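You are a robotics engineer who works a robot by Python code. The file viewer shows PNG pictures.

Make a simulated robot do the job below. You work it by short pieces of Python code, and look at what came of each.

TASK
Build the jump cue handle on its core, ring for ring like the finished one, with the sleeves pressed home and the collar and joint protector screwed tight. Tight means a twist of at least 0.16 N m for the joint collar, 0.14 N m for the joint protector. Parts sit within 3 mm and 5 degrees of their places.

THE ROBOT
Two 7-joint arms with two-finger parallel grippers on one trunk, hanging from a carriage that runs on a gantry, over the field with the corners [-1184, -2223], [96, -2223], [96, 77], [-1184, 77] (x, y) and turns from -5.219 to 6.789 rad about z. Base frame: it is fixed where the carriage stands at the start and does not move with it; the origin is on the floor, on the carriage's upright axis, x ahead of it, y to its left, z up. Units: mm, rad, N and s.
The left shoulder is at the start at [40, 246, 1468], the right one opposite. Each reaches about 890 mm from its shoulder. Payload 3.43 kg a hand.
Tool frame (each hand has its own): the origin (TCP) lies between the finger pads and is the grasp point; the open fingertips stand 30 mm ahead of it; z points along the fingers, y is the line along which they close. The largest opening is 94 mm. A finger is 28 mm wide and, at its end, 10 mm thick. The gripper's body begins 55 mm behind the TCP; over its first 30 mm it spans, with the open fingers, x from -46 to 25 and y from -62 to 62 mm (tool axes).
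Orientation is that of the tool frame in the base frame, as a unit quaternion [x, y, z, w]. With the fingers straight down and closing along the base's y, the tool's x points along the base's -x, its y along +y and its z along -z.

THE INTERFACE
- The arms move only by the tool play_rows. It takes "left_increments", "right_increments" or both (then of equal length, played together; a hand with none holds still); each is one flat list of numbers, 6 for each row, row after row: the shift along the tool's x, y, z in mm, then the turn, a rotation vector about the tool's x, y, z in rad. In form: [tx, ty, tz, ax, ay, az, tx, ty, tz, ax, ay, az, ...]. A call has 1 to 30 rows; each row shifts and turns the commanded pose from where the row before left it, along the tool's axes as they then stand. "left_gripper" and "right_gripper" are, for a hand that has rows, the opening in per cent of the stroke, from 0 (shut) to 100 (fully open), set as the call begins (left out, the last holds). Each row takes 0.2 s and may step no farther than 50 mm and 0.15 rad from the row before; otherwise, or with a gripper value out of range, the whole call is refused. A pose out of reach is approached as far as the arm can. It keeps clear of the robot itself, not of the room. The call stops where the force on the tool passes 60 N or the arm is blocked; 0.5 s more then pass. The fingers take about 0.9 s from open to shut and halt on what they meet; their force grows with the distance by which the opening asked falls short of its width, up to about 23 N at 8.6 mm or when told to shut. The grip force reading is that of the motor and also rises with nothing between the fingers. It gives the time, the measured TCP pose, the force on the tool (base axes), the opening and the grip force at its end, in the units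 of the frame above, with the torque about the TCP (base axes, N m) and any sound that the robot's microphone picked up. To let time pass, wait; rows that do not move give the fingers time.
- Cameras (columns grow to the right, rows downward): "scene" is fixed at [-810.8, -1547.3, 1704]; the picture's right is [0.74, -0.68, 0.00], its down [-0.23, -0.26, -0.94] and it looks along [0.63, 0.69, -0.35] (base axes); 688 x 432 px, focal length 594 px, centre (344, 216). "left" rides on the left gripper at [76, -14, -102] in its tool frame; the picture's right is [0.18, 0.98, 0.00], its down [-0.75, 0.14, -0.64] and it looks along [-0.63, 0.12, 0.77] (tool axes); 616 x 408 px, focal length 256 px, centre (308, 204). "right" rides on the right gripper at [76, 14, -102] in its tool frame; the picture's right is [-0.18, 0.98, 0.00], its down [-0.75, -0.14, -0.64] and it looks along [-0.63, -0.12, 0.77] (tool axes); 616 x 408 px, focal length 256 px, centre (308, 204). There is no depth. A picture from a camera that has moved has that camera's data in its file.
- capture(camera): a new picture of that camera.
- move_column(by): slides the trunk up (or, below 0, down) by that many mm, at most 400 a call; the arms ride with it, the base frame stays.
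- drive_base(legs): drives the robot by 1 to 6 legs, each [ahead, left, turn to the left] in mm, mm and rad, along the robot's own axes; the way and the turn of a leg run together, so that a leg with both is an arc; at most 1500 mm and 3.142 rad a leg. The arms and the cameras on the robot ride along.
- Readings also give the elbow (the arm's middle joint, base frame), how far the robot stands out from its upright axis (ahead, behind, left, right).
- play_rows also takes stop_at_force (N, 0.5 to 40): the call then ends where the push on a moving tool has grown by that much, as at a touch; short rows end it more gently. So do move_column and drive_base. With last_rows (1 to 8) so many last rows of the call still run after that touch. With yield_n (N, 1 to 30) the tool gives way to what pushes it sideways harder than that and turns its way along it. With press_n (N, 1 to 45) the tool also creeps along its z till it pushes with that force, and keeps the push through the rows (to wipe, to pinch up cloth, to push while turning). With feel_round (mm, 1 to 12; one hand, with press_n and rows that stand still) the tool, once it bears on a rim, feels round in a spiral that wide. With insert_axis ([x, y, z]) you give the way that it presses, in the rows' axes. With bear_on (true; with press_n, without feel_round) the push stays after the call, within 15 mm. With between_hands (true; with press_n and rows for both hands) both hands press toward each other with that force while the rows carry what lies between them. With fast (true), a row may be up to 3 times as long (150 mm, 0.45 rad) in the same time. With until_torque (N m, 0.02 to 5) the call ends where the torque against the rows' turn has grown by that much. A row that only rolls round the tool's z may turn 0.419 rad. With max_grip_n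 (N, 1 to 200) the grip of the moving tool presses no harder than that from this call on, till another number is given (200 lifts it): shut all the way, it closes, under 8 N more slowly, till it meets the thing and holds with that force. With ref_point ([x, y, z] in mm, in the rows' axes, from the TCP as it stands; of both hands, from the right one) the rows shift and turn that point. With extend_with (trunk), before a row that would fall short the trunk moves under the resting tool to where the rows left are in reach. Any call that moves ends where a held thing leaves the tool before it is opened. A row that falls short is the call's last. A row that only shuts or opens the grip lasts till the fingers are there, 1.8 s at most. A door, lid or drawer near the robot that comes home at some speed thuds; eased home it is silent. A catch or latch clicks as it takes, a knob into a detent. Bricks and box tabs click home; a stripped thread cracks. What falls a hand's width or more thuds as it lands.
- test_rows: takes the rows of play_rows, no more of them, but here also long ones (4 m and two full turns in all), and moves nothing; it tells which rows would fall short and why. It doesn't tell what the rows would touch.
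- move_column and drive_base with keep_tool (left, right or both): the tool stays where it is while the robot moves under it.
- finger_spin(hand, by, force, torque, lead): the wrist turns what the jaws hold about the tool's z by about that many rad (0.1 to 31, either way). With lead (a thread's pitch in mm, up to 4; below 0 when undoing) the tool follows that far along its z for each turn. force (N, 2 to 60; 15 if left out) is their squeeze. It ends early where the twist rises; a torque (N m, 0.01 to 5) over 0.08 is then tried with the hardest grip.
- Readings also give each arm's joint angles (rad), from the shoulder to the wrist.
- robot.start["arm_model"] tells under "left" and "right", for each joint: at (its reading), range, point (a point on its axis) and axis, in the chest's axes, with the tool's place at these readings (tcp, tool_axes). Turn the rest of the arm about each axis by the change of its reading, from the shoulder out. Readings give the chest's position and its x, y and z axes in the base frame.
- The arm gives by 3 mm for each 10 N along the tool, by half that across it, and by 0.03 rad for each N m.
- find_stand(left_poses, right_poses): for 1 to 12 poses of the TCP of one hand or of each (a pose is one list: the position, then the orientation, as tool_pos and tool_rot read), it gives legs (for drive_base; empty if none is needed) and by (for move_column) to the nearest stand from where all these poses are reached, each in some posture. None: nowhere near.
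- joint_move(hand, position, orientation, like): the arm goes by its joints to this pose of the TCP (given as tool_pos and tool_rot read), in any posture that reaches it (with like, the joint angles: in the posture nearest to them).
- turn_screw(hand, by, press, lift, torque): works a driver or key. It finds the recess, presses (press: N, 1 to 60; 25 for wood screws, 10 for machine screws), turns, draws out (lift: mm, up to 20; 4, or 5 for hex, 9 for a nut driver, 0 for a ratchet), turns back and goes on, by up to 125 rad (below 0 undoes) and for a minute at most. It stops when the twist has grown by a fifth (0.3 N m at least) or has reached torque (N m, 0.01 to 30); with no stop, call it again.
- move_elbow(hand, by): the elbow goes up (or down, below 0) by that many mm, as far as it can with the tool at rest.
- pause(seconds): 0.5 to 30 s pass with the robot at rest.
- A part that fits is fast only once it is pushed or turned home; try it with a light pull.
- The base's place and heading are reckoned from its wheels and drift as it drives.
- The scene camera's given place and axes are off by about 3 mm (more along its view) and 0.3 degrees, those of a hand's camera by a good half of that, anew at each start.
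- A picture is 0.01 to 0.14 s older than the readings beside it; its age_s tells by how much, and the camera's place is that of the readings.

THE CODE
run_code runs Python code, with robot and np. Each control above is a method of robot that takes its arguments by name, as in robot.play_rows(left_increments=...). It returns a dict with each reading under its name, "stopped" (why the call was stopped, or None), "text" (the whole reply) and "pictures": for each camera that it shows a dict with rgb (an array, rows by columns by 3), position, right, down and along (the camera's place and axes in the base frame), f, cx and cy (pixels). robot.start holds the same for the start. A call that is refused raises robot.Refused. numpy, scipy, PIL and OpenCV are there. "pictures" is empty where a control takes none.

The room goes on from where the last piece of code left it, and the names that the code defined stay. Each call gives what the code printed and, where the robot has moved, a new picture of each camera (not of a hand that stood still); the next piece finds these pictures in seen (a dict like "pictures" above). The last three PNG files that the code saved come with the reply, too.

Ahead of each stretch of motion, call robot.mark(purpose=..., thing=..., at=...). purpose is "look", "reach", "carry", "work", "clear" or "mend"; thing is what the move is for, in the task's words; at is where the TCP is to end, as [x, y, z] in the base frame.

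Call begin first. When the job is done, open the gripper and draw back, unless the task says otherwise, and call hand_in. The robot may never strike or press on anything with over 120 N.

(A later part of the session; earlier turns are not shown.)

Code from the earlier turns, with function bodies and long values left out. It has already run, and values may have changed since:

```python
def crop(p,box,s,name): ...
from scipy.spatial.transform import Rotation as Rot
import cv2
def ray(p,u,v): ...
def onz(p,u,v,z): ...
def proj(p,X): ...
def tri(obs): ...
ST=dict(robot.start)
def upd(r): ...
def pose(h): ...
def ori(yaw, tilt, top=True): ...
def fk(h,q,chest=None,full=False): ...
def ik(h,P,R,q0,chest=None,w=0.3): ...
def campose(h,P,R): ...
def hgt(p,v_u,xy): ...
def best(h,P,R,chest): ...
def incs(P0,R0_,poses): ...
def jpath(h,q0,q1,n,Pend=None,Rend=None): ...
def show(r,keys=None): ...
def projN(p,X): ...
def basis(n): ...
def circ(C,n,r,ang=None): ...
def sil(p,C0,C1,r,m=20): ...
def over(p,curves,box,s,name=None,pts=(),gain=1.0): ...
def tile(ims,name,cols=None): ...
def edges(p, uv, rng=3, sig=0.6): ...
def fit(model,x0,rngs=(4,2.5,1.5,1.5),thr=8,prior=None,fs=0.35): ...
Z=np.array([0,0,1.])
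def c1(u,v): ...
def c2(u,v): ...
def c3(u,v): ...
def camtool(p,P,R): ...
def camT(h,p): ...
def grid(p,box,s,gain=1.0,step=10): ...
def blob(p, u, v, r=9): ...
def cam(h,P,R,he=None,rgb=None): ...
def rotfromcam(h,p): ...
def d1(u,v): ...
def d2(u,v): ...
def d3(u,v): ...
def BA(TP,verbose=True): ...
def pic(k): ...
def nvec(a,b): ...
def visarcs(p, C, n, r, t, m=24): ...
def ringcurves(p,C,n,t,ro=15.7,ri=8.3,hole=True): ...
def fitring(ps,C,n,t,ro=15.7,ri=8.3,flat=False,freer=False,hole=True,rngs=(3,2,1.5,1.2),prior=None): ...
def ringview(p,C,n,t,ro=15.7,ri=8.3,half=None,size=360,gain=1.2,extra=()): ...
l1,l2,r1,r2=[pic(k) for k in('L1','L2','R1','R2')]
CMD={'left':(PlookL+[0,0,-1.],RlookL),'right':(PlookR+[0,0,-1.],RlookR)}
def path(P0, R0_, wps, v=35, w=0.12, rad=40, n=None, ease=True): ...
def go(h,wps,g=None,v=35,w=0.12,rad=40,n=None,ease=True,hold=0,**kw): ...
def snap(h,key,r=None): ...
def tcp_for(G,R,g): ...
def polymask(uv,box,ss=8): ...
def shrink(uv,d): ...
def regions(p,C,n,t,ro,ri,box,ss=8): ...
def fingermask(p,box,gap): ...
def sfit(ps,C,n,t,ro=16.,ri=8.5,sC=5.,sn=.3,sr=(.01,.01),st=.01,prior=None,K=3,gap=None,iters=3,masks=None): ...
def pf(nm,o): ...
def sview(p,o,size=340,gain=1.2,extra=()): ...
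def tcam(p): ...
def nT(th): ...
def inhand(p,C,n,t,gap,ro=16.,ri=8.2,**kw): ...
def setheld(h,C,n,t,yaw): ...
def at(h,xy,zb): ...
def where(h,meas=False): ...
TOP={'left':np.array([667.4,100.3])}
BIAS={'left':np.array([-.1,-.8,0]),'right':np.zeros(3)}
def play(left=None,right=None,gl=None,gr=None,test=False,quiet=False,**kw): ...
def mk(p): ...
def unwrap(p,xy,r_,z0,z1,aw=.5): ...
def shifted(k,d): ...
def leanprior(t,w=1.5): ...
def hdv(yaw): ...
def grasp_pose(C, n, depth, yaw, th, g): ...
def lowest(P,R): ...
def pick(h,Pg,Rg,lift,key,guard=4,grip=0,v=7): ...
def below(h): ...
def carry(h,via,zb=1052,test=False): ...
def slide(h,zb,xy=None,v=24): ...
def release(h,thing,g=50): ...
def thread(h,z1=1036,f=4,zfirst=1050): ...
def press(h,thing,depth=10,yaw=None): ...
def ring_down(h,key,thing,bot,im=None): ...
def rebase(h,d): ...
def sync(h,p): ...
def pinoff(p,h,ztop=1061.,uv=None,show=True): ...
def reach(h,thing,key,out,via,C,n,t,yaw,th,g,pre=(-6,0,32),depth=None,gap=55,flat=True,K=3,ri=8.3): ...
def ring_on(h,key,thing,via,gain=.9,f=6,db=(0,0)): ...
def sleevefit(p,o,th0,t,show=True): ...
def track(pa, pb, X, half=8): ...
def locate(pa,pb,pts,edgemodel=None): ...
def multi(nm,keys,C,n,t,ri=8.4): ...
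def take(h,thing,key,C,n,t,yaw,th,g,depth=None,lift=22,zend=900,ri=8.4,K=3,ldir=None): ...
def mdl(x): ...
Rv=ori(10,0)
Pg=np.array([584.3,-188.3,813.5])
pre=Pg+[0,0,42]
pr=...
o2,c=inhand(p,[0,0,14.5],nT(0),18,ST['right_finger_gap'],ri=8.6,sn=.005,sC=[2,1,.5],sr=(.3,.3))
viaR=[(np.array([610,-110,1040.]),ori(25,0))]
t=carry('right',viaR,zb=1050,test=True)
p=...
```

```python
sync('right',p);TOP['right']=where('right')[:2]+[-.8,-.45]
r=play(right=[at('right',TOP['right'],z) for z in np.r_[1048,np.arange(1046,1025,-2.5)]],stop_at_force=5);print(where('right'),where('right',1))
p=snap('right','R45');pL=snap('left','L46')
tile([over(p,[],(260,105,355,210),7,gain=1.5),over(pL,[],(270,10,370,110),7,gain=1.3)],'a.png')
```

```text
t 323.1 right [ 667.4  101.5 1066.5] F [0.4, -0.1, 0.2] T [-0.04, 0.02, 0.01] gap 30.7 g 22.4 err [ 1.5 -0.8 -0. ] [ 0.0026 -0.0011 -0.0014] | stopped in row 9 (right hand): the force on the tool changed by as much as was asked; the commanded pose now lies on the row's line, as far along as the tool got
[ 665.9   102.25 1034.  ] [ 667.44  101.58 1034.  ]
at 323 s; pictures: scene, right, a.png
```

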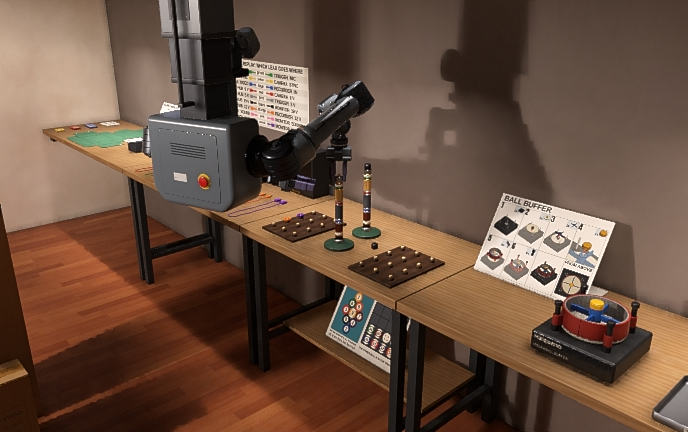

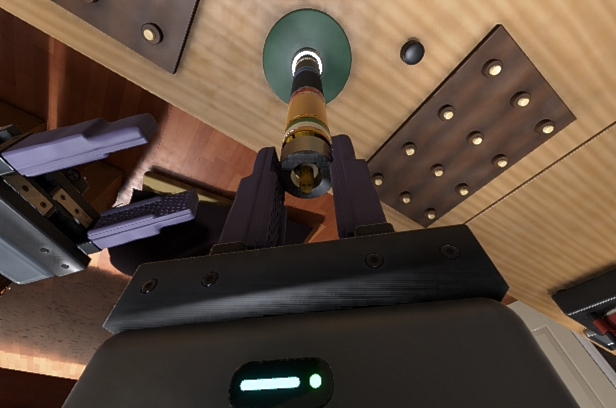

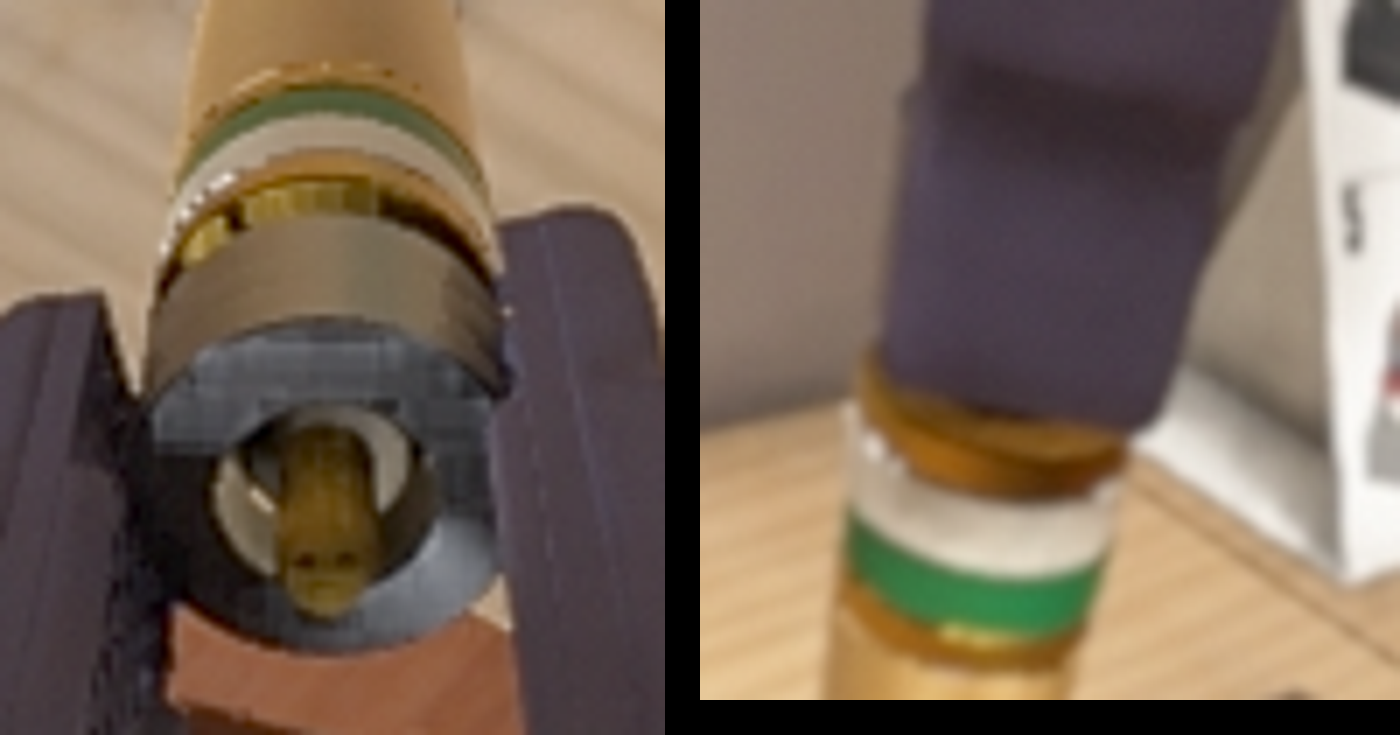

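```python
def brief(r,h='right'):
    upd(r);ex=[l for l in r['text'].split('\n') if not l.startswith(('left_','right_','time','trunk travel','robot x','stands out','chest','left joints allow'))]
    print('t',r['time'],r[h+'_tool_pos'],'F',r[h+'_force'],'T',r[h+'_torque'],'gap',r[h+'_finger_gap'],'g',r[h+'_grasp_force'],'q7',r[h+'_joint angles'][6],'|',' / '.join(ex));return r
robot.mark(purpose='work',thing='joint collar',at=[666.7,102.2,1061.])
r=brief(robot.play_rows(right_increments=[0,0,0,0,0,0]*2+[0,0,0,0,0,.3]*11,press_n=5,until_torque=0.12))
CMD['right']=pose('right');print(where('right',1))
p=snap('right','R46');pL=snap('left','L47')
tile([over(p,[],(260,105,355,210),7,gain=1.5),over(pL,[],(270,10,370,110),7,gain=1.3)],'a.png')
```

```text
t 326.1 [667.4, 102.3, 1066.0] F [0.7, 0.3, 3.8] T [-0.04, 0.05, 0.03] gap 31.1 g 23.4 q7 2.267 | right joints allow a turn about the tool's z of: [0.698, -5.585]
[ 667.4  102.3 1033.5]
at 326 s; pictures: scene, right, a.png
```

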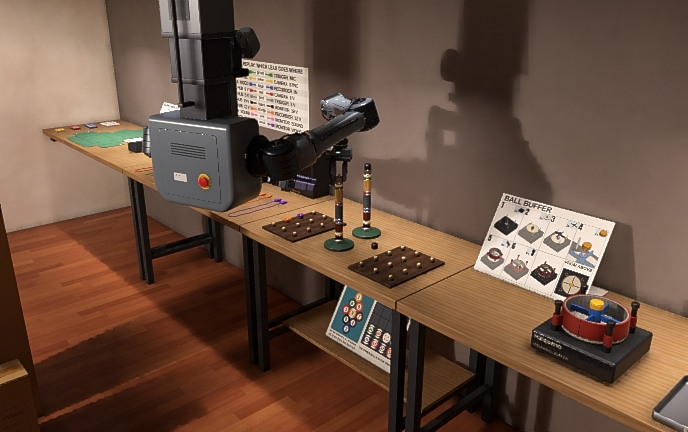

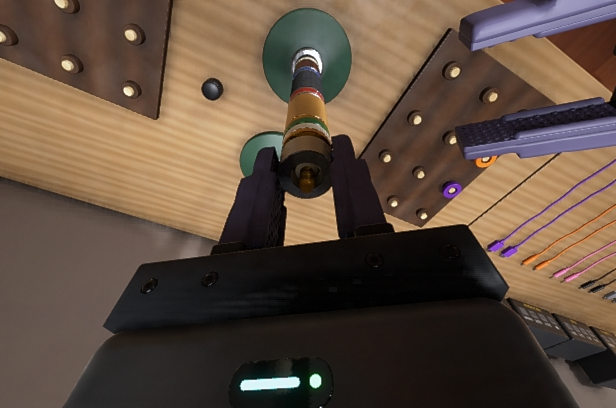

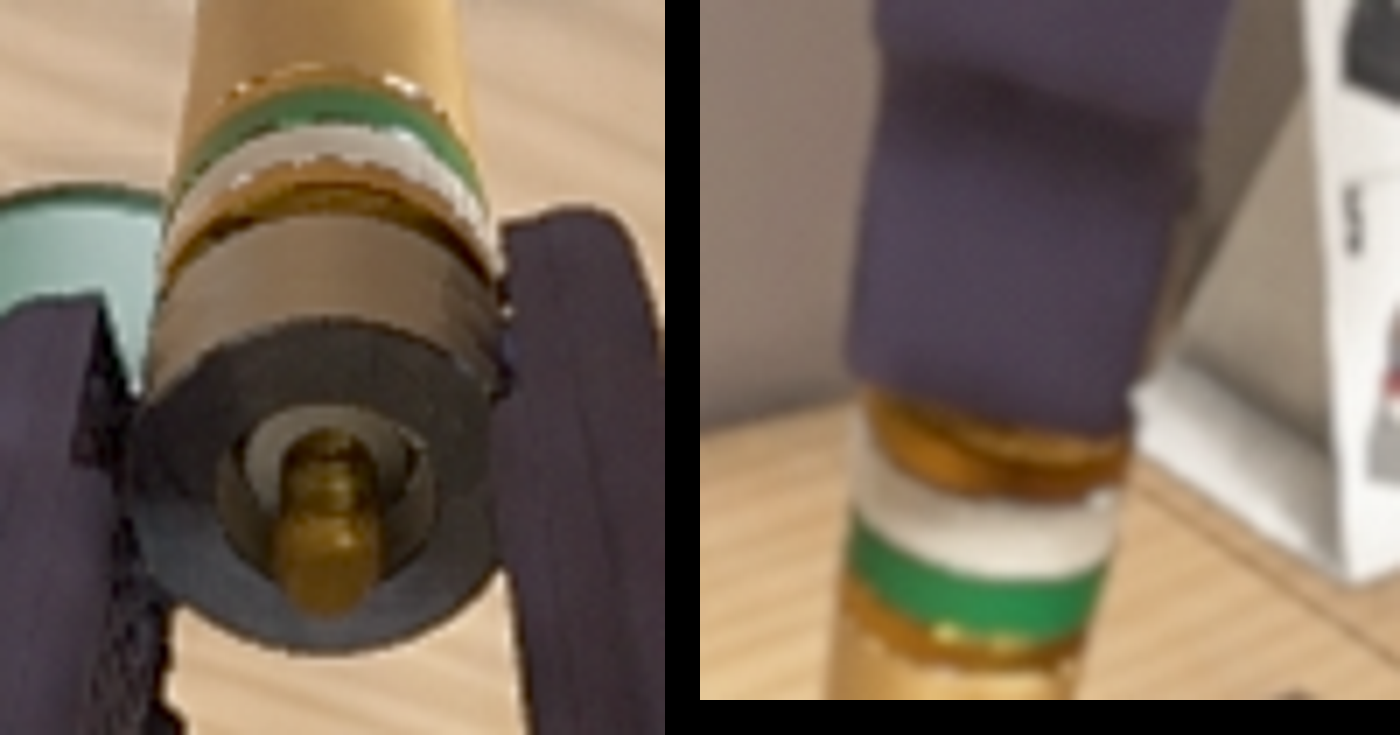

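```python
r=brief(robot.finger_spin(hand='right',by=20,force=15,torque=0.23,lead=2.0));print({k:v for k,v in r.items() if not k.startswith(('left','right')) and k not in('text','pictures')})
CMD['right']=pose('right')
p=snap('right','R47');pL=snap('left','L48')
tile([over(p,[],(260,105,355,210),7,gain=1.5),over(pL,[],(270,10,370,110),7,gain=1.3)],'a.png')
```

```text
t 384.4 [666.5, 102.9, 1060.8] F [0.0, 0.0, 0.2] T [0.0, 0.01, 0.01] gap 48.1 g 0.0 q7 2.627 | fingers rolled: 16.057 / strokes: 6
{'stopped': None, 'time': 384.4, 'trunk travel left (down, up)': [-563.0, 218.0], 'robot x, y, heading': [91.3, 69.6, 0.343], 'stands out': [607.0, 94.0, 516.0, 439.0], 'chest position': [90.7, 69.5, 1249.1], 'chest axes': [[0.9419, 0.3359, 0.0], [-0.3359, 0.9419, 0.0], [0.0, 0.0, 1.0]], 'fingers rolled': 16.057, 'strokes': 6}
at 384 s; pictures: scene, right, a.png
```

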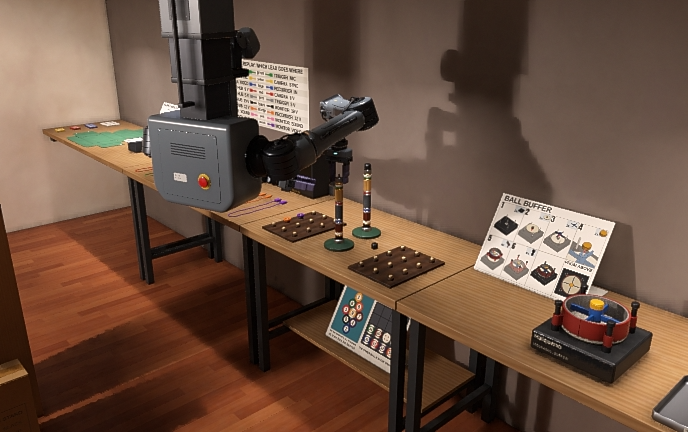

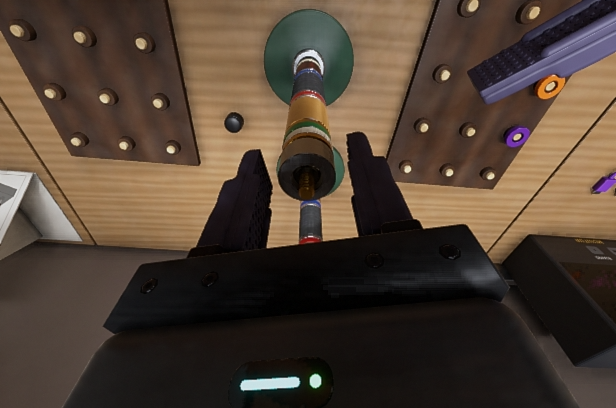

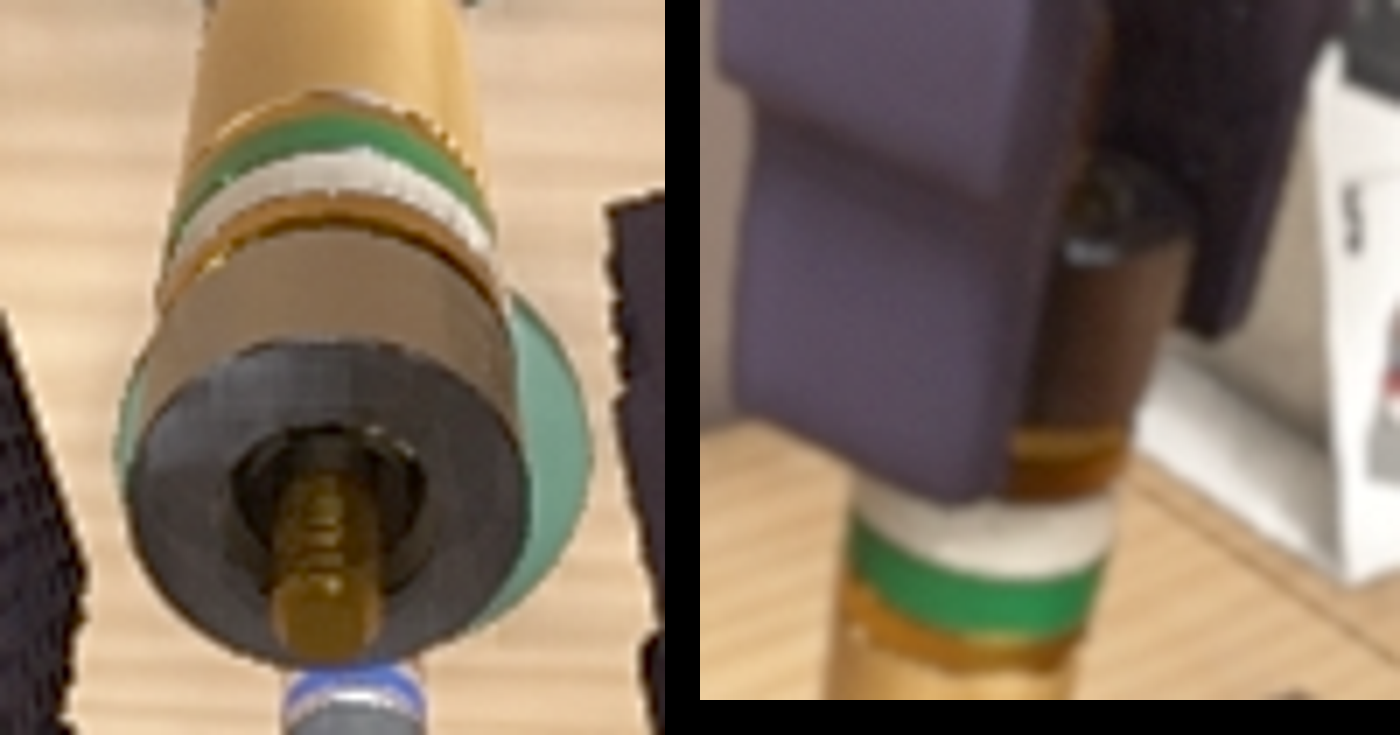

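```python
print(r['text'][-420:])
def collar_h(k,z0):
    p=pic(k);c=p['P'][:2]
    o=sfit([p],[c[0],c[1],z0],Z,18,ro=16,ri=8.7,sC=[1,1,2],sn=.0001,sr=(.01,.3),gap=[45 if k>='R47' else 31]);pf(k,o);return o
for k,z0 in(('R45',1052),('R46',1051),('R47',1049)):
    o=collar_h(k,z0);p=pic(k);im,e=unwrap(p,o['C'][:2],16,990,1060);print('  top in tool',(p['P'][2]-o['C'][2]).round(2),'edges under the collar top',[(round(o['C'][2]-z,1),g) for z,g in e]);globals()['u'+k]=im.resize((340,560))
im,e=unwrap(pL,np.array([666.5,102.]),16,990,1060);print(e)
tile([uR45,uR46,uR47,im.resize((340,560))],'a.png')
```

```text
ger_gap: 48.1
right_grasp_force: 0.0
right_joint angles: [1.909, 0.429, -1.876, 1.447, -1.461, 0.323, 2.627]
right_elbow: [536.7, -155.9, 1345.9]
trunk travel left (down, up): [-563.0, 218.0]
robot x, y, heading: [91.3, 69.6, 0.343]
stands out: [607.0, 94.0, 516.0, 439.0]
chest position: [90.7, 69.5, 1249.1]
chest axes: [[0.9419, 0.3359, 0.0], [-0.3359, 0.9419, 0.0], [0.0, 0.0, 1.0]]
fingers rolled: 16.057
strokes: 6
R45 [ 667.52  101.72 1052.17] [0. 0. 1.] tilt 0.0 t 18.00 ro 16.00 ri 8.89 [np.float64(13.1)] [0.14 0.1  0.24 0.   0.  ]
  top in tool 14.33 edges under the collar top [(np.float64(46.7), 24), (np.float64(38.4), 45), (np.float64(31.2), 31), (np.float64(25.7), 30), (np.float64(17.7), 24), (np.float64(0.7), 34)]
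R46 [ 667.42  102.13 1051.45] [0. 0. 1.] tilt 0.0 t 18.00 ro 16.00 ri 8.85 [np.float64(9.3)] [0.08 0.04 0.11 0.   0.  ]
  top in tool 14.55 edges under the collar top [(np.float64(48.7), 21), (np.float64(45.5), 16), (np.float64(36.2), 50), (np.float64(28.7), 36), (np.float64(24.2), 32), (np.float64(17.7), 37), (np.float64(0.5), 42)]
R47 [ 666.45  102.86 1048.6 ] [0. 0. 1.] tilt 0.0 t 18.00 ro 16.00 ri 8.76 [np.float64(11.4)] [0.09 0.03 0.11 0.   0.  ]
  top in tool 12.2 edges under the collar top [(np.float64(44.9), 29), (np.float64(40.6), 15), (np.float64(32.6), 76), (np.float64(29.4), 12), (np.float64(25.4), 68), (np.float64(20.4), 38), (np.float64(17.4), 46), (np.float64(0.1), 29)]
[(1003.25, 50), (1008.75, 32), (1015.75, 100), (1023.5, 48), (1032.0, 13), (1048.5, 14)]
at 384 s; pictures: a.png
```

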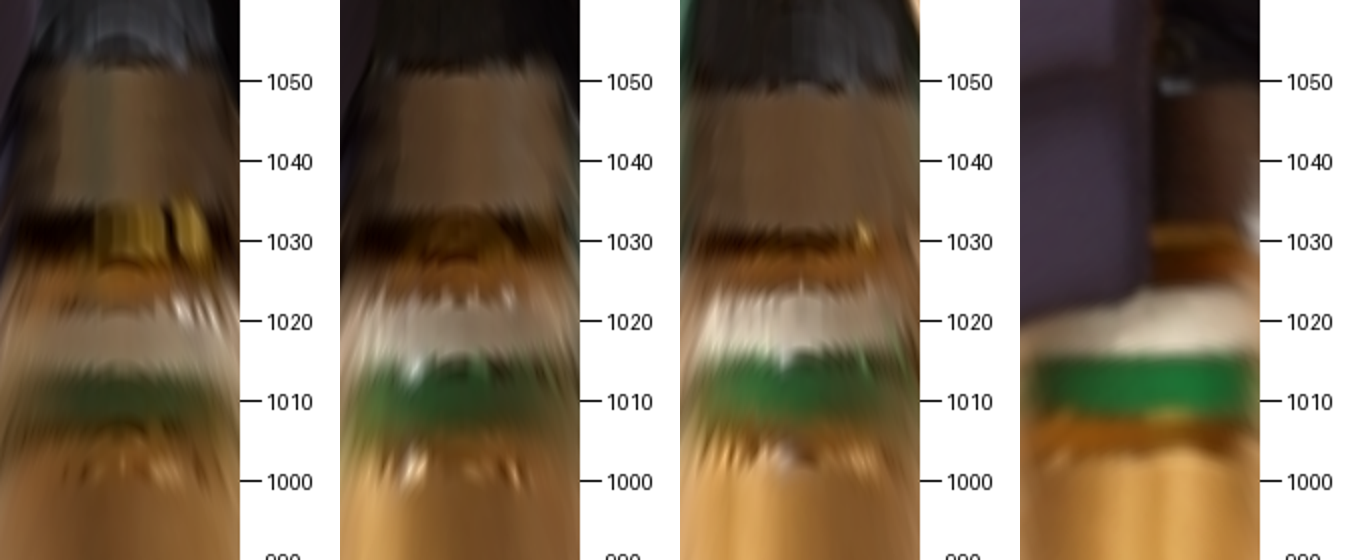

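```python
print(pose('right')[1].apply([0,0,1.]))
r=brief(robot.play_rows(right_increments=[0,0,-2.5,0,0,0]))
r=brief(robot.finger_spin(hand='right',by=16,force=15,torque=0.23,lead=1.2));print(r['stopped'],r['right_joint angles'])
CMD['right']=pose('right')
p=snap('right','R48');pL=snap('left','L49')
tile([over(p,[],(260,105,355,210),7,gain=1.5),over(pL,[],(270,10,370,110),7,gain=1.3)],'a.png')
o=collar_h('R48',1047)
```

```text
[-0.00116532 -0.00621435 -0.99998001]
t 384.9 [667.5, 102.1, 1063.1] F [-0.2, 0.1, -0.8] T [0.02, 0.0, 0.0] gap 48.1 g 0.1 q7 2.634 | right joints allow a turn about the tool's z of: [0.349, -5.934]
t 418.7 [665.4, 101.5, 1061.6] F [-0.5, 0.2, -1.1] T [0.0, -0.02, -0.02] gap 47.9 g 0.0 q7 1.019 | fingers rolled: 5.428 / strokes: 4 / stopped: the twist at the wrist rose to the torque asked for
the twist at the wrist rose to the torque asked for [1.951, 0.415, -1.944, 1.461, -1.41, 0.365, 1.019]
R48 [ 665.26  101.69 1046.58] [0. 0. 1.] tilt 0.0 t 18.00 ro 16.00 ri 8.64 [np.float64(12.4)] [0.04 0.12 0.18 0.   0.  ]
at 419 s; pictures: scene, right, a.png
```

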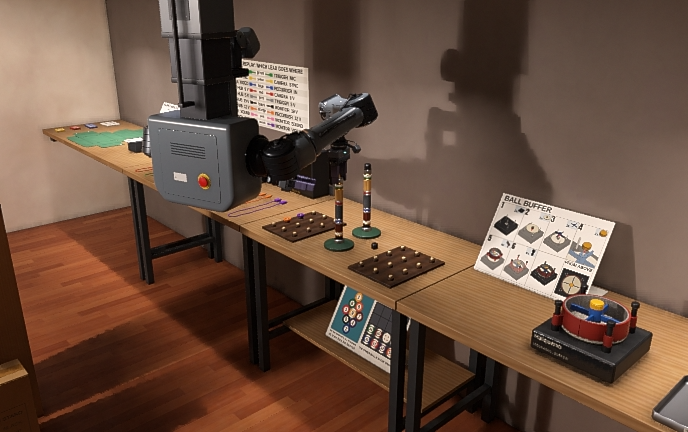

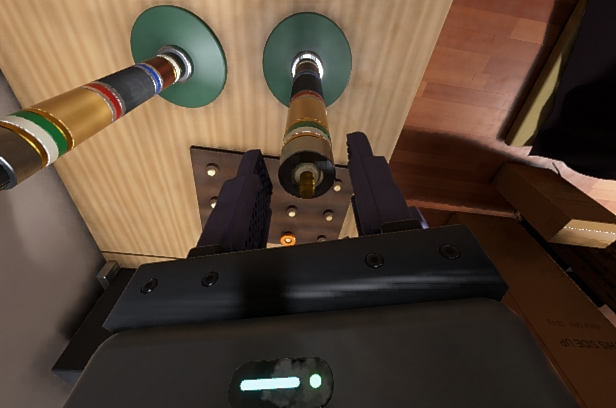

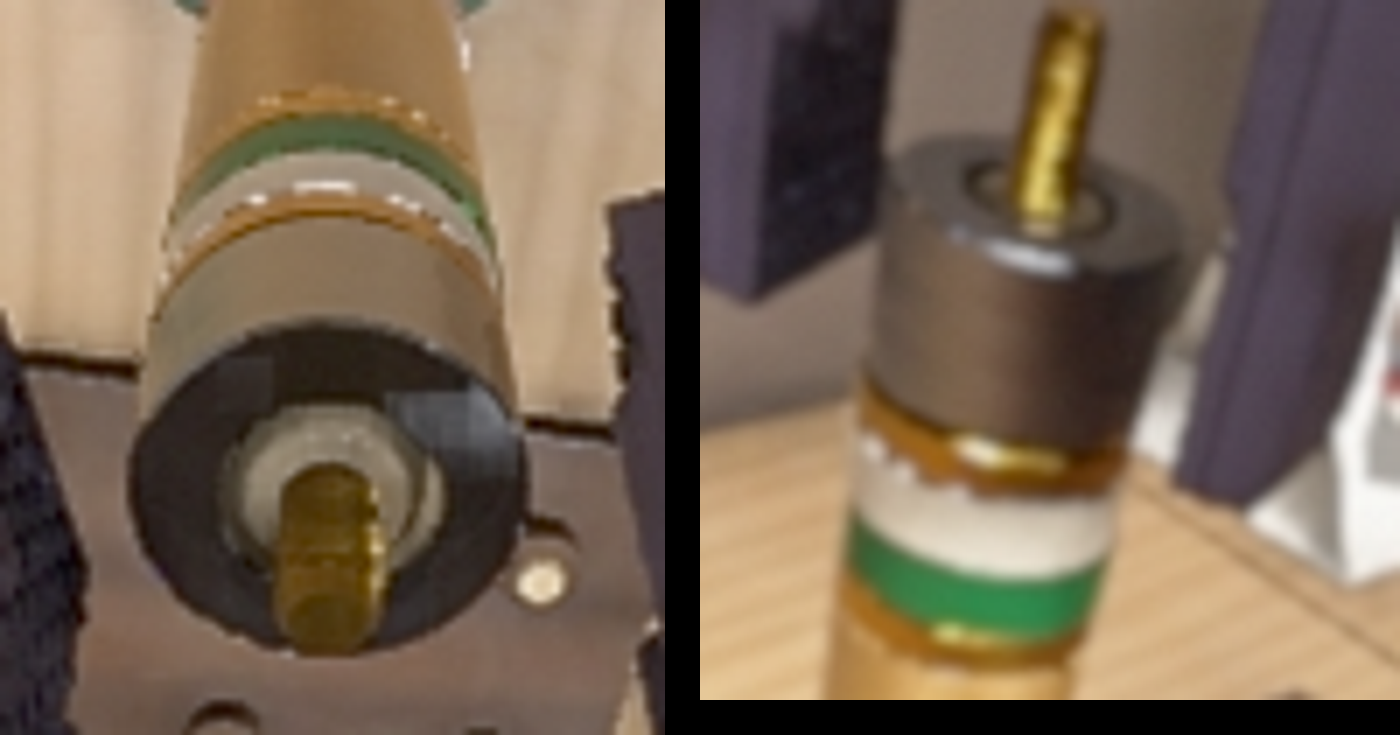

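```python
keys=['R4','R8','R10','R19','R22r','R31','L32','L2']
def mdl(x):
    o=[]
    for k in keys:
        p=PC[k];b=np.r_[x[:2],x[3]];tp=np.r_[x[:2],x[4]];a,b_,_=basis(Z);v=p['position']-b;an=np.arctan2(v@b_,v@a)
        o+=[(p,c) for c in sil(p,b+[0,0,2],tp-[0,0,3],x[2],8)]+[(p,circ(b,Z,x[2],an+np.linspace(-1.3,1.3,14))),(p,circ(tp,Z,x[2]-1,an+np.pi+np.linspace(-1.1,1.1,14)))]
    return o
PC={k:pic(k) for k in keys}
x,res,obs=fit(mdl,[764,-12,12,763,783],rngs=(5,3,2,1.5));print(x,res);CAP=x
ims=[]
for k in keys:
    p=PC[k];c=projN(p,np.r_[x[:2],773]);ims.append(over(p,[cc for q,cc in mdl(x) if q is p],(c[0]-35,c[1]-35,c[0]+35,c[1]+35),5,gain=1.6))
tile(ims,'a.png',4)
over(r2,[],(165,60,245,125),12,'b.png',gain=1.8)
```

```text
[759.83615808  -8.83917356  13.72539661 761.24322651 780.9507061 ] 0.3567163700975989
at 419 s; pictures: a.png, b.png
```

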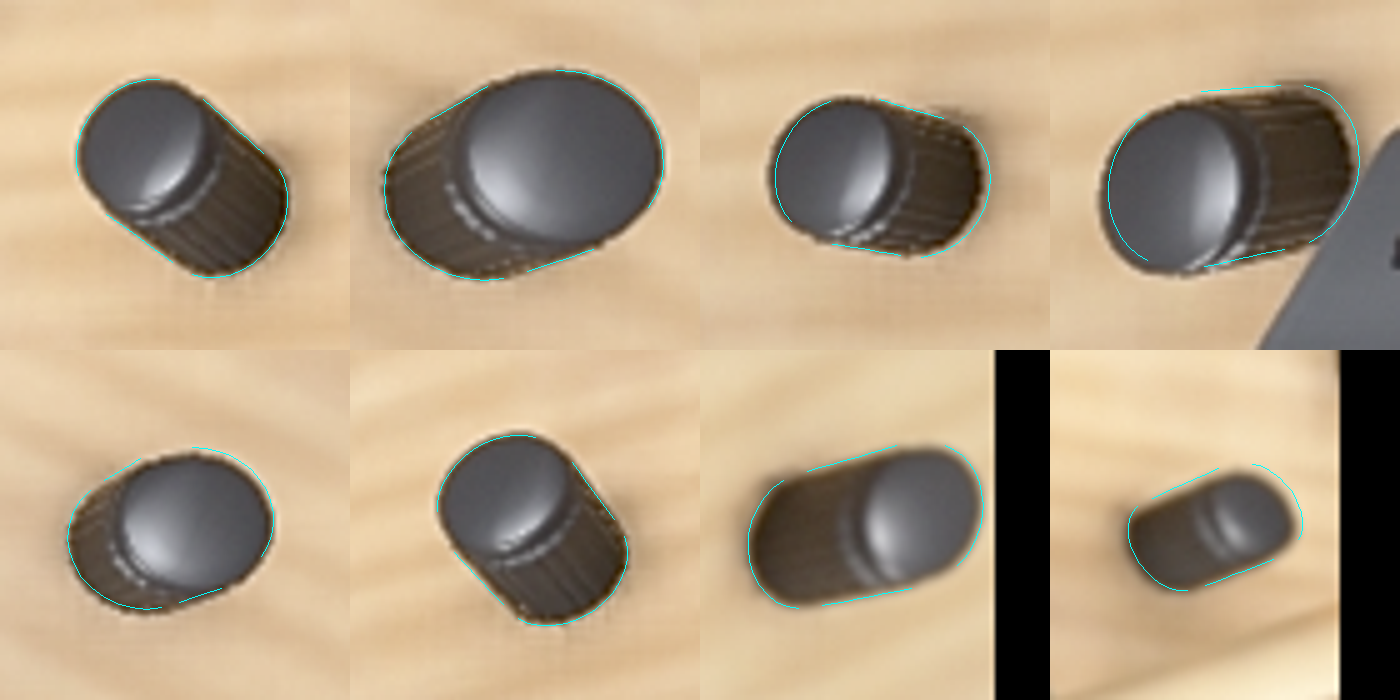

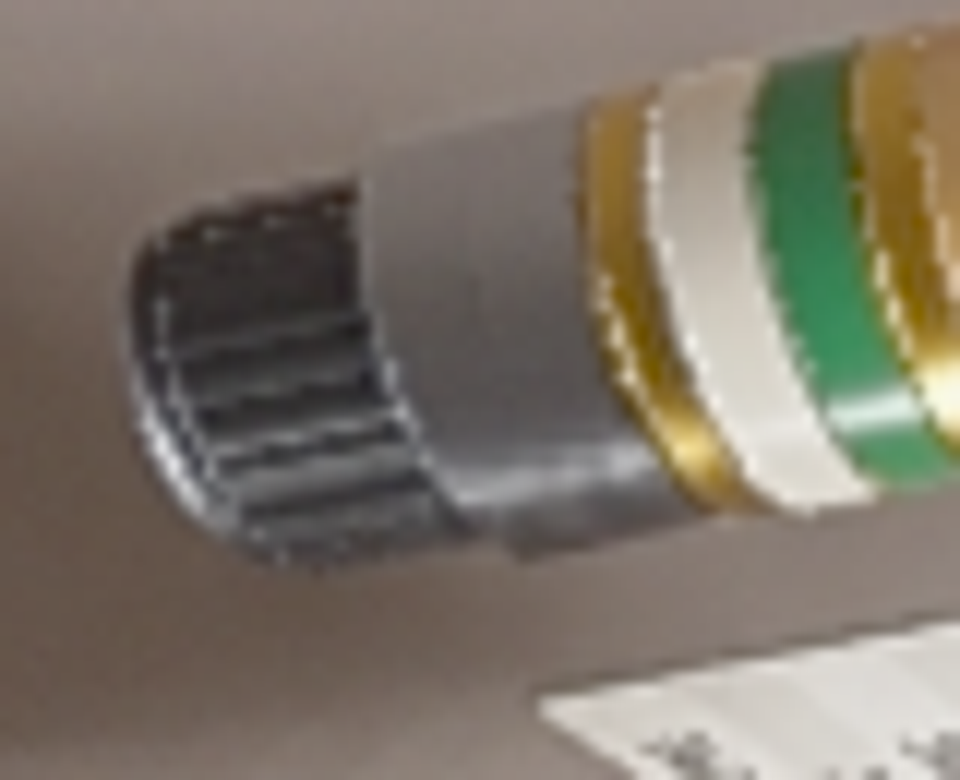

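```python
P0,Rm=pose('right');xh=Rm.apply([1,0,0.]);yaw0=np.degrees(np.arctan2(xh[1],xh[0]));print(yaw0,Rm.apply([0,0,1.]))
CMD['right']=(P0,Rm);BIAS['right']=np.zeros(3)
Rv=ori(-45,0);Pg=np.array([759.8,-8.8,794.5]);pre=Pg+[0,0,45]
w1=P0+hdv(yaw0)*55+[0,0,6]
pr=path(*CMD['right'],[(w1,ori(yaw0,0)),(np.array([752,-12,1030.]),ori(-55,0)),(pre,Rv)],rad=[18,45])
t=play(right=pr,test=True)
if 'every row' in t:
    robot.mark(purpose='reach',thing='joint protector',at=Pg.tolist())
    r=play(right=pr,gr=52);print(r['right_joint angles'])
    p=snap('right','R49');keys=['R49'];PC={'R49':p}
    x,res,obs=fit(mdl,CAP,rngs=(4,3,2,1.5),prior=lambda x:[(x[2]-CAP[2])*3,(x[3]-CAP[3])*4,(x[4]-CAP[4])*4]);print(x,res)
    c=projN(p,np.r_[x[:2],773]);over(p,[cc for q,cc in mdl(x)],(c[0]-40,c[1]-40,c[0]+40,c[1]+40),9,'a.png',gain=1.6)
```

```text
-70.94200866338673 [ 0.00303497 -0.00953333 -0.99994995]
test 12 every row is in reach
t 421.6 right [760.1  -8.8 840.4] F [-0.7, 0.6, -0.8] T [-0.01, -0.01, 0.0] gap 47.9 g 0.0 err [0.3 0.  0.9] [-0.0063  0.0004  0.0014] | 
[1.581, 0.457, -2.185, 1.045, -1.037, 0.3, 0.222]
[759.32737444  -8.91266856  13.87792671 761.25322875 780.94250161] 0.09619862457005804
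at 422 s; pictures: scene, right, a.png
```

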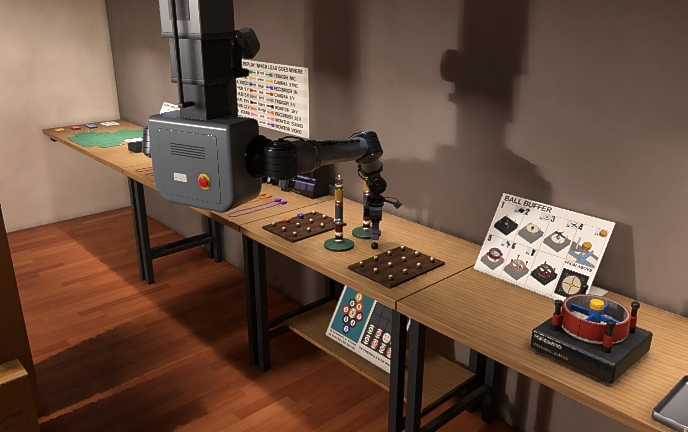

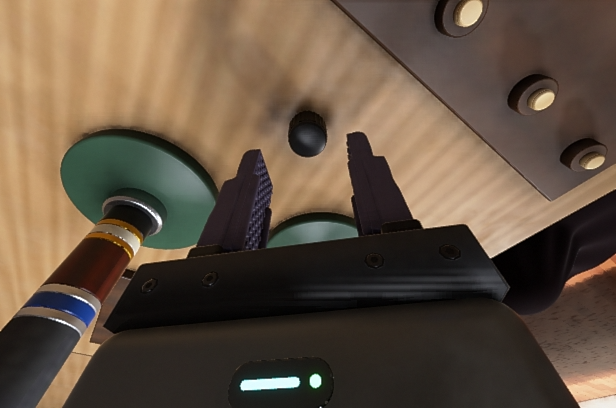

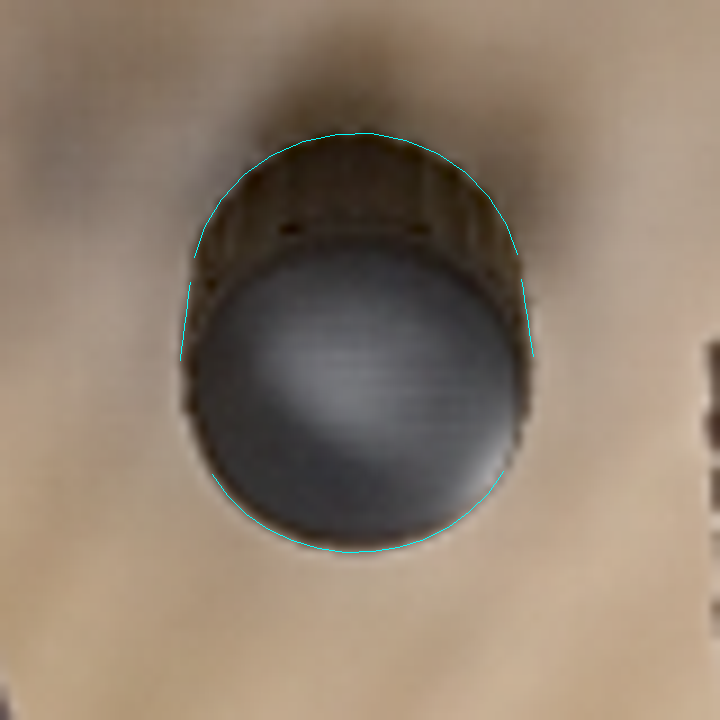

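```python
sync('right',p);CMD['right']=(CMD['right'][0],Rot.from_rotvec([-.005,0,0])*CMD['right'][1])
Pg=np.array([759.35,-8.9,795.3])
r,Pg=pick('right',Pg,Rv,0,'R50')
robot.mark(purpose='carry',thing='joint protector',at=[666.6,102.2,1085.])
r=go('right',[(Pg+Z*40,Rv)],v=18,ease=False)
def capfit(p,C0):
    c=tcam(p);n=nT(0);fm=cv2.dilate((fingermask(c,np.array([0,0,616,408]),ST['right_finger_gap'])>.05).astype(np.uint8),np.ones((3,3),np.uint8));keep={}
    def m(x):
        b=np.array(x[:3]);tp=b+n*19.7;a,b_,_=basis(n);v=c['position']-b;an=np.arctan2(v@b_,v@a)
        cs=sil(c,b+n*2,tp-n*3,13.85,8)+[circ(b,n,13.85,an+np.linspace(-1.3,1.3,24)),circ(tp,n,12.85,an+np.pi+np.linspace(-1.1,1.1,24))];o=[]
        for i,X in enumerate(cs):
            if i not in keep: uv=projN(c,X).astype(int);keep[i]=fm[uv[:,1],uv[:,0]]==0
            if keep[i].sum()>3:o.append((c,X[keep[i]]))
        return o
    x,res,obs=fit(m,C0,rngs=(3,2,1.5),prior=lambda x:[(x[2]-C0[2])*1.0,x[1]*1.]);print('cap bottom in tool',x.round(2),round(res,2))
    return x,over(c,[X for _,X in m(x)],(265,125,350,210),8,gain=1.6,pts=np.concatenate([o[0] for o in obs]))
p=snap('right','R50');xc,im=capfit(p,[0,0,34.1]);im.save('a.png')
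```

```text
t 423.9 right [759.1  -9.  795.6] F [0.1, -0.1, 0.4] T [0.01, -0.02, 0.03] gap 47.9 g 0.0 err [-0.2 -0.1  0.3] [-0.0063  0.0004  0.0014] | 
t 424.8 right [759.   -8.9 795.5] F [0.0, 0.5, -0.1] T [0.0, -0.01, -0.03] gap 25.3 g 23.0 err [-0.4  0.   0.2] [0.0071 0.0014 0.0014] | 
t 425.9 right [759.7  -8.5 835.5] F [0.1, -0.8, -0.4] T [-0.02, -0.01, -0.01] gap 25.3 g 23.6 err [0.4 0.4 0.2] [0.0052 0.0022 0.0014] | 
cap bottom in tool [ 1.14  0.05 34.19] 0.12
at 426 s; pictures: scene, right, a.png
```

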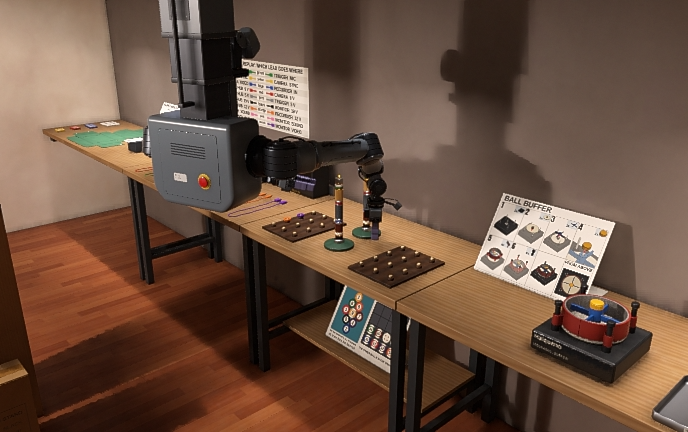

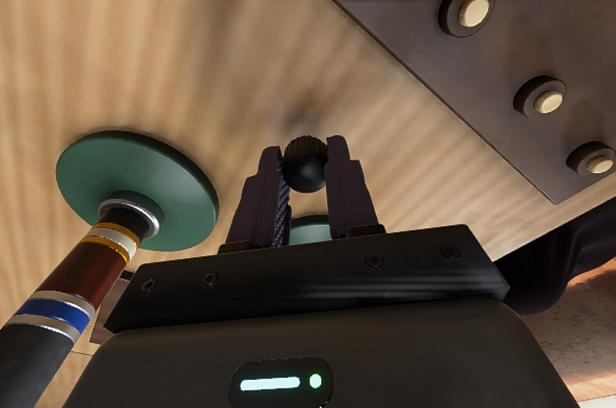

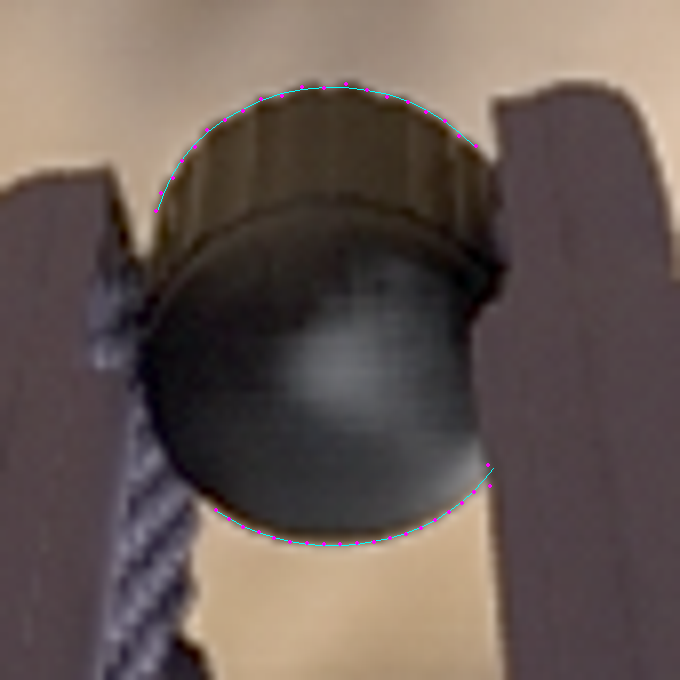

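```python
setheld('right',[1.1,0,14.5],nT(0),19.7,-47);TOP['right']=np.array([666.6,102.2])
P1,R1_=at('right',TOP['right'],1067)
pr=path(*CMD['right'],[(np.array([752,-4,1085.]),R1_),(P1+hdv(-50)*35+[0,0,16],R1_),(P1+[0,0,7],R1_),(P1,R1_)],rad=[45,25,8])
t=play(right=pr,test=True)
if 'every row' in t:
    r=play(right=pr);print(r['right_joint angles'],where('right'),where('right',1))
    p=snap('right','R51');pL=snap('left','L50')
    capm=cv2.dilate(polymask(cv2.convexHull(projN(p,np.r_[circ(p['P']+p['R'].apply([1.1,0,14.5]),Z,14),circ(p['P']+p['R'].apply([1.1,0,34.2]),Z,14)]).astype(np.float32))[:,0].astype(float),np.array([0,0,616,408]),1),np.ones((3,3),np.uint8))>0
    o3=sfit([p],[666.5,102,1046.6],Z,18,ri=8.7,sC=[3,3,.01],sn=.0001,sr=(.3,.01),gap=[25.3],masks=[capm]);pf('collar',o3)
    Cb=where('right',1)
    tile([over(p,[circ(o3['C'],Z,o3['ro']),circ(o3['C']-Z*18,Z,o3['ro'])],(260,95,355,200),7,gain=1.6),over(pL,[circ(Cb,Z,13.85),circ([666.5,102,1062],Z,3.3),circ([666.5,102,1046.6],Z,16)],(275,0,375,80),8,gain=1.3)],'a.png')
```

```text
test 14 every row is in reach
t 429.0 right [ 666.5  102.7 1100.6] F [-0.4, 0.3, 0.4] T [0.0, -0.01, 0.0] gap 25.3 g 23.1 err [ 0.7 -0.3 -0.6] [ 0.0037 -0.0016  0.0013] | 
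[2.155, 0.363, -2.161, 1.499, -1.25, 0.565, 0.656] [ 666.6  102.2 1067. ] [ 667.31  102.02 1066.4 ]
collar [ 666.29  102.42 1046.6 ] [0. 0. 1.] tilt 0.0 t 18.00 ro 15.92 ri 8.70 [np.float64(6.4)] [0.06 0.05 0.   0.   0.  ]
at 429 s; pictures: scene, right, a.png
```

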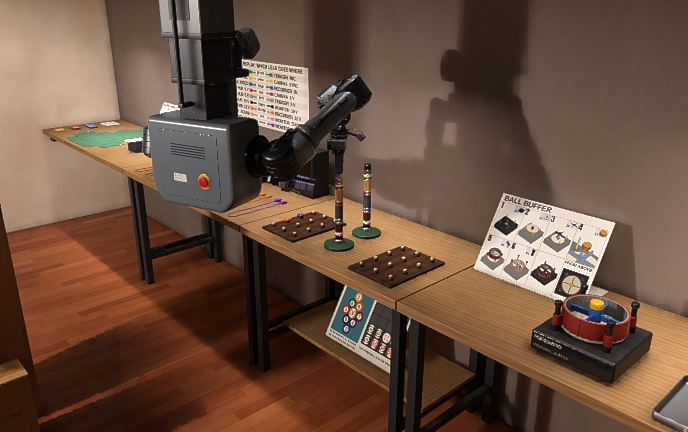

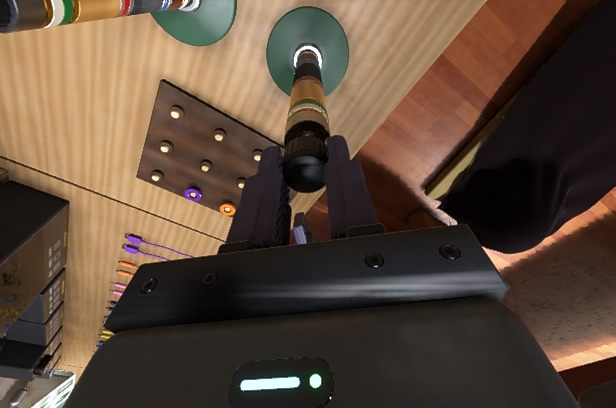

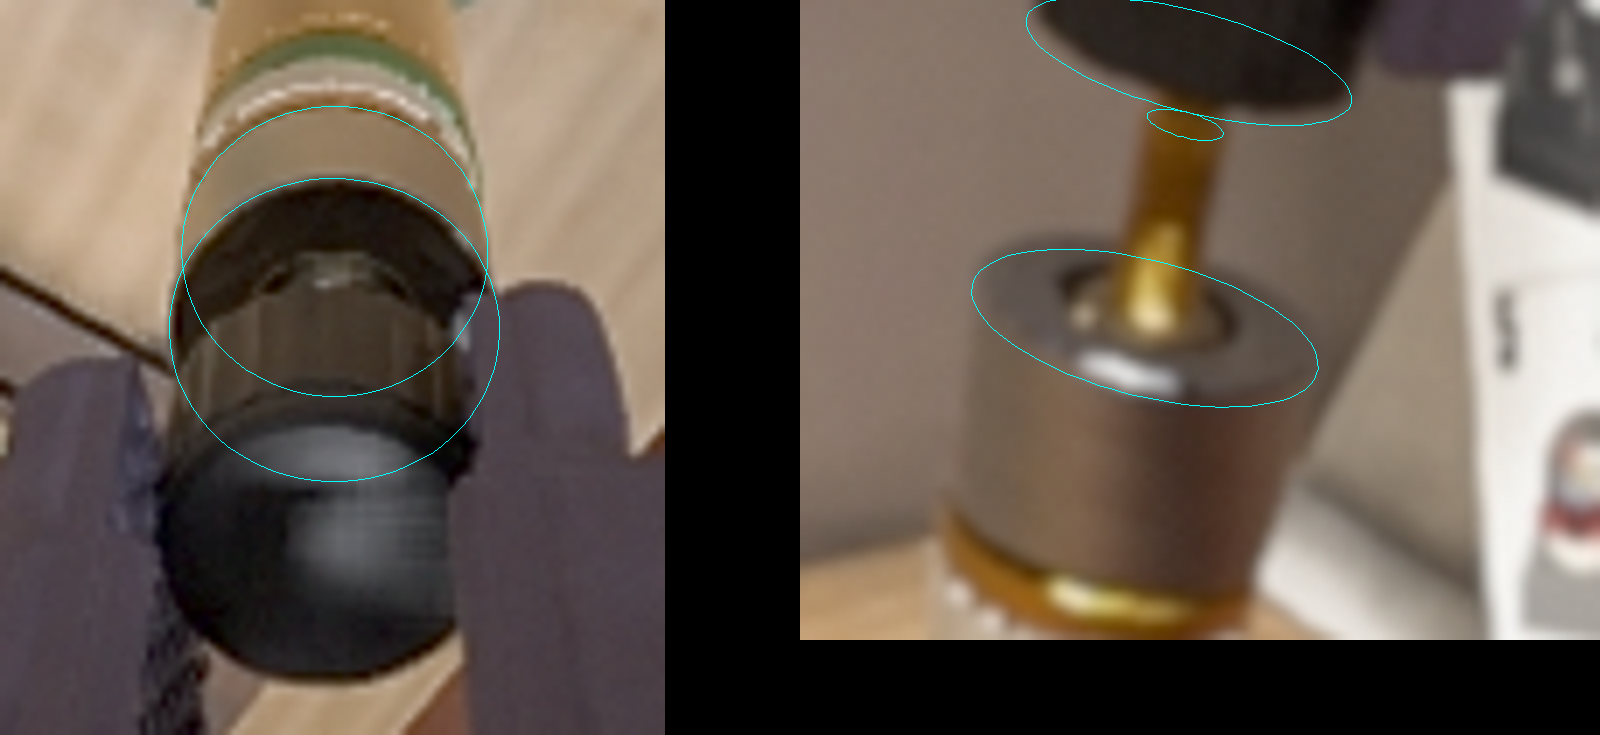

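```python
sync('right',p);TOP['right']=where('right')[:2]-1.0*hdv(-47)[:2]
r=play(right=[at('right',TOP['right'],z) for z in np.r_[1065,np.arange(1063,1043,-2.5)]],stop_at_force=5);print(where('right'),where('right',1))
p=snap('right','R52');pL=snap('left','L51')
tile([over(p,[],(260,105,355,210),7,gain=1.6),over(pL,[],(275,0,375,80),8,gain=1.3)],'a.png')
```

```text
t 431.2 right [ 665.7  102.6 1089.5] F [0.3, -0.5, 0.3] T [-0.03, 0.0, 0.0] gap 25.3 g 23.0 err [-0.1 -0.8 -0. ] [0.0045 0.0002 0.0013] | stopped in row 8 (right hand): the force on the tool changed by as much as was asked; the commanded pose now lies on the row's line, as far along as the tool got
[ 666.57  102.63 1055.3 ] [ 666.44  101.95 1055.3 ]
at 431 s; pictures: scene, right, a.png
```

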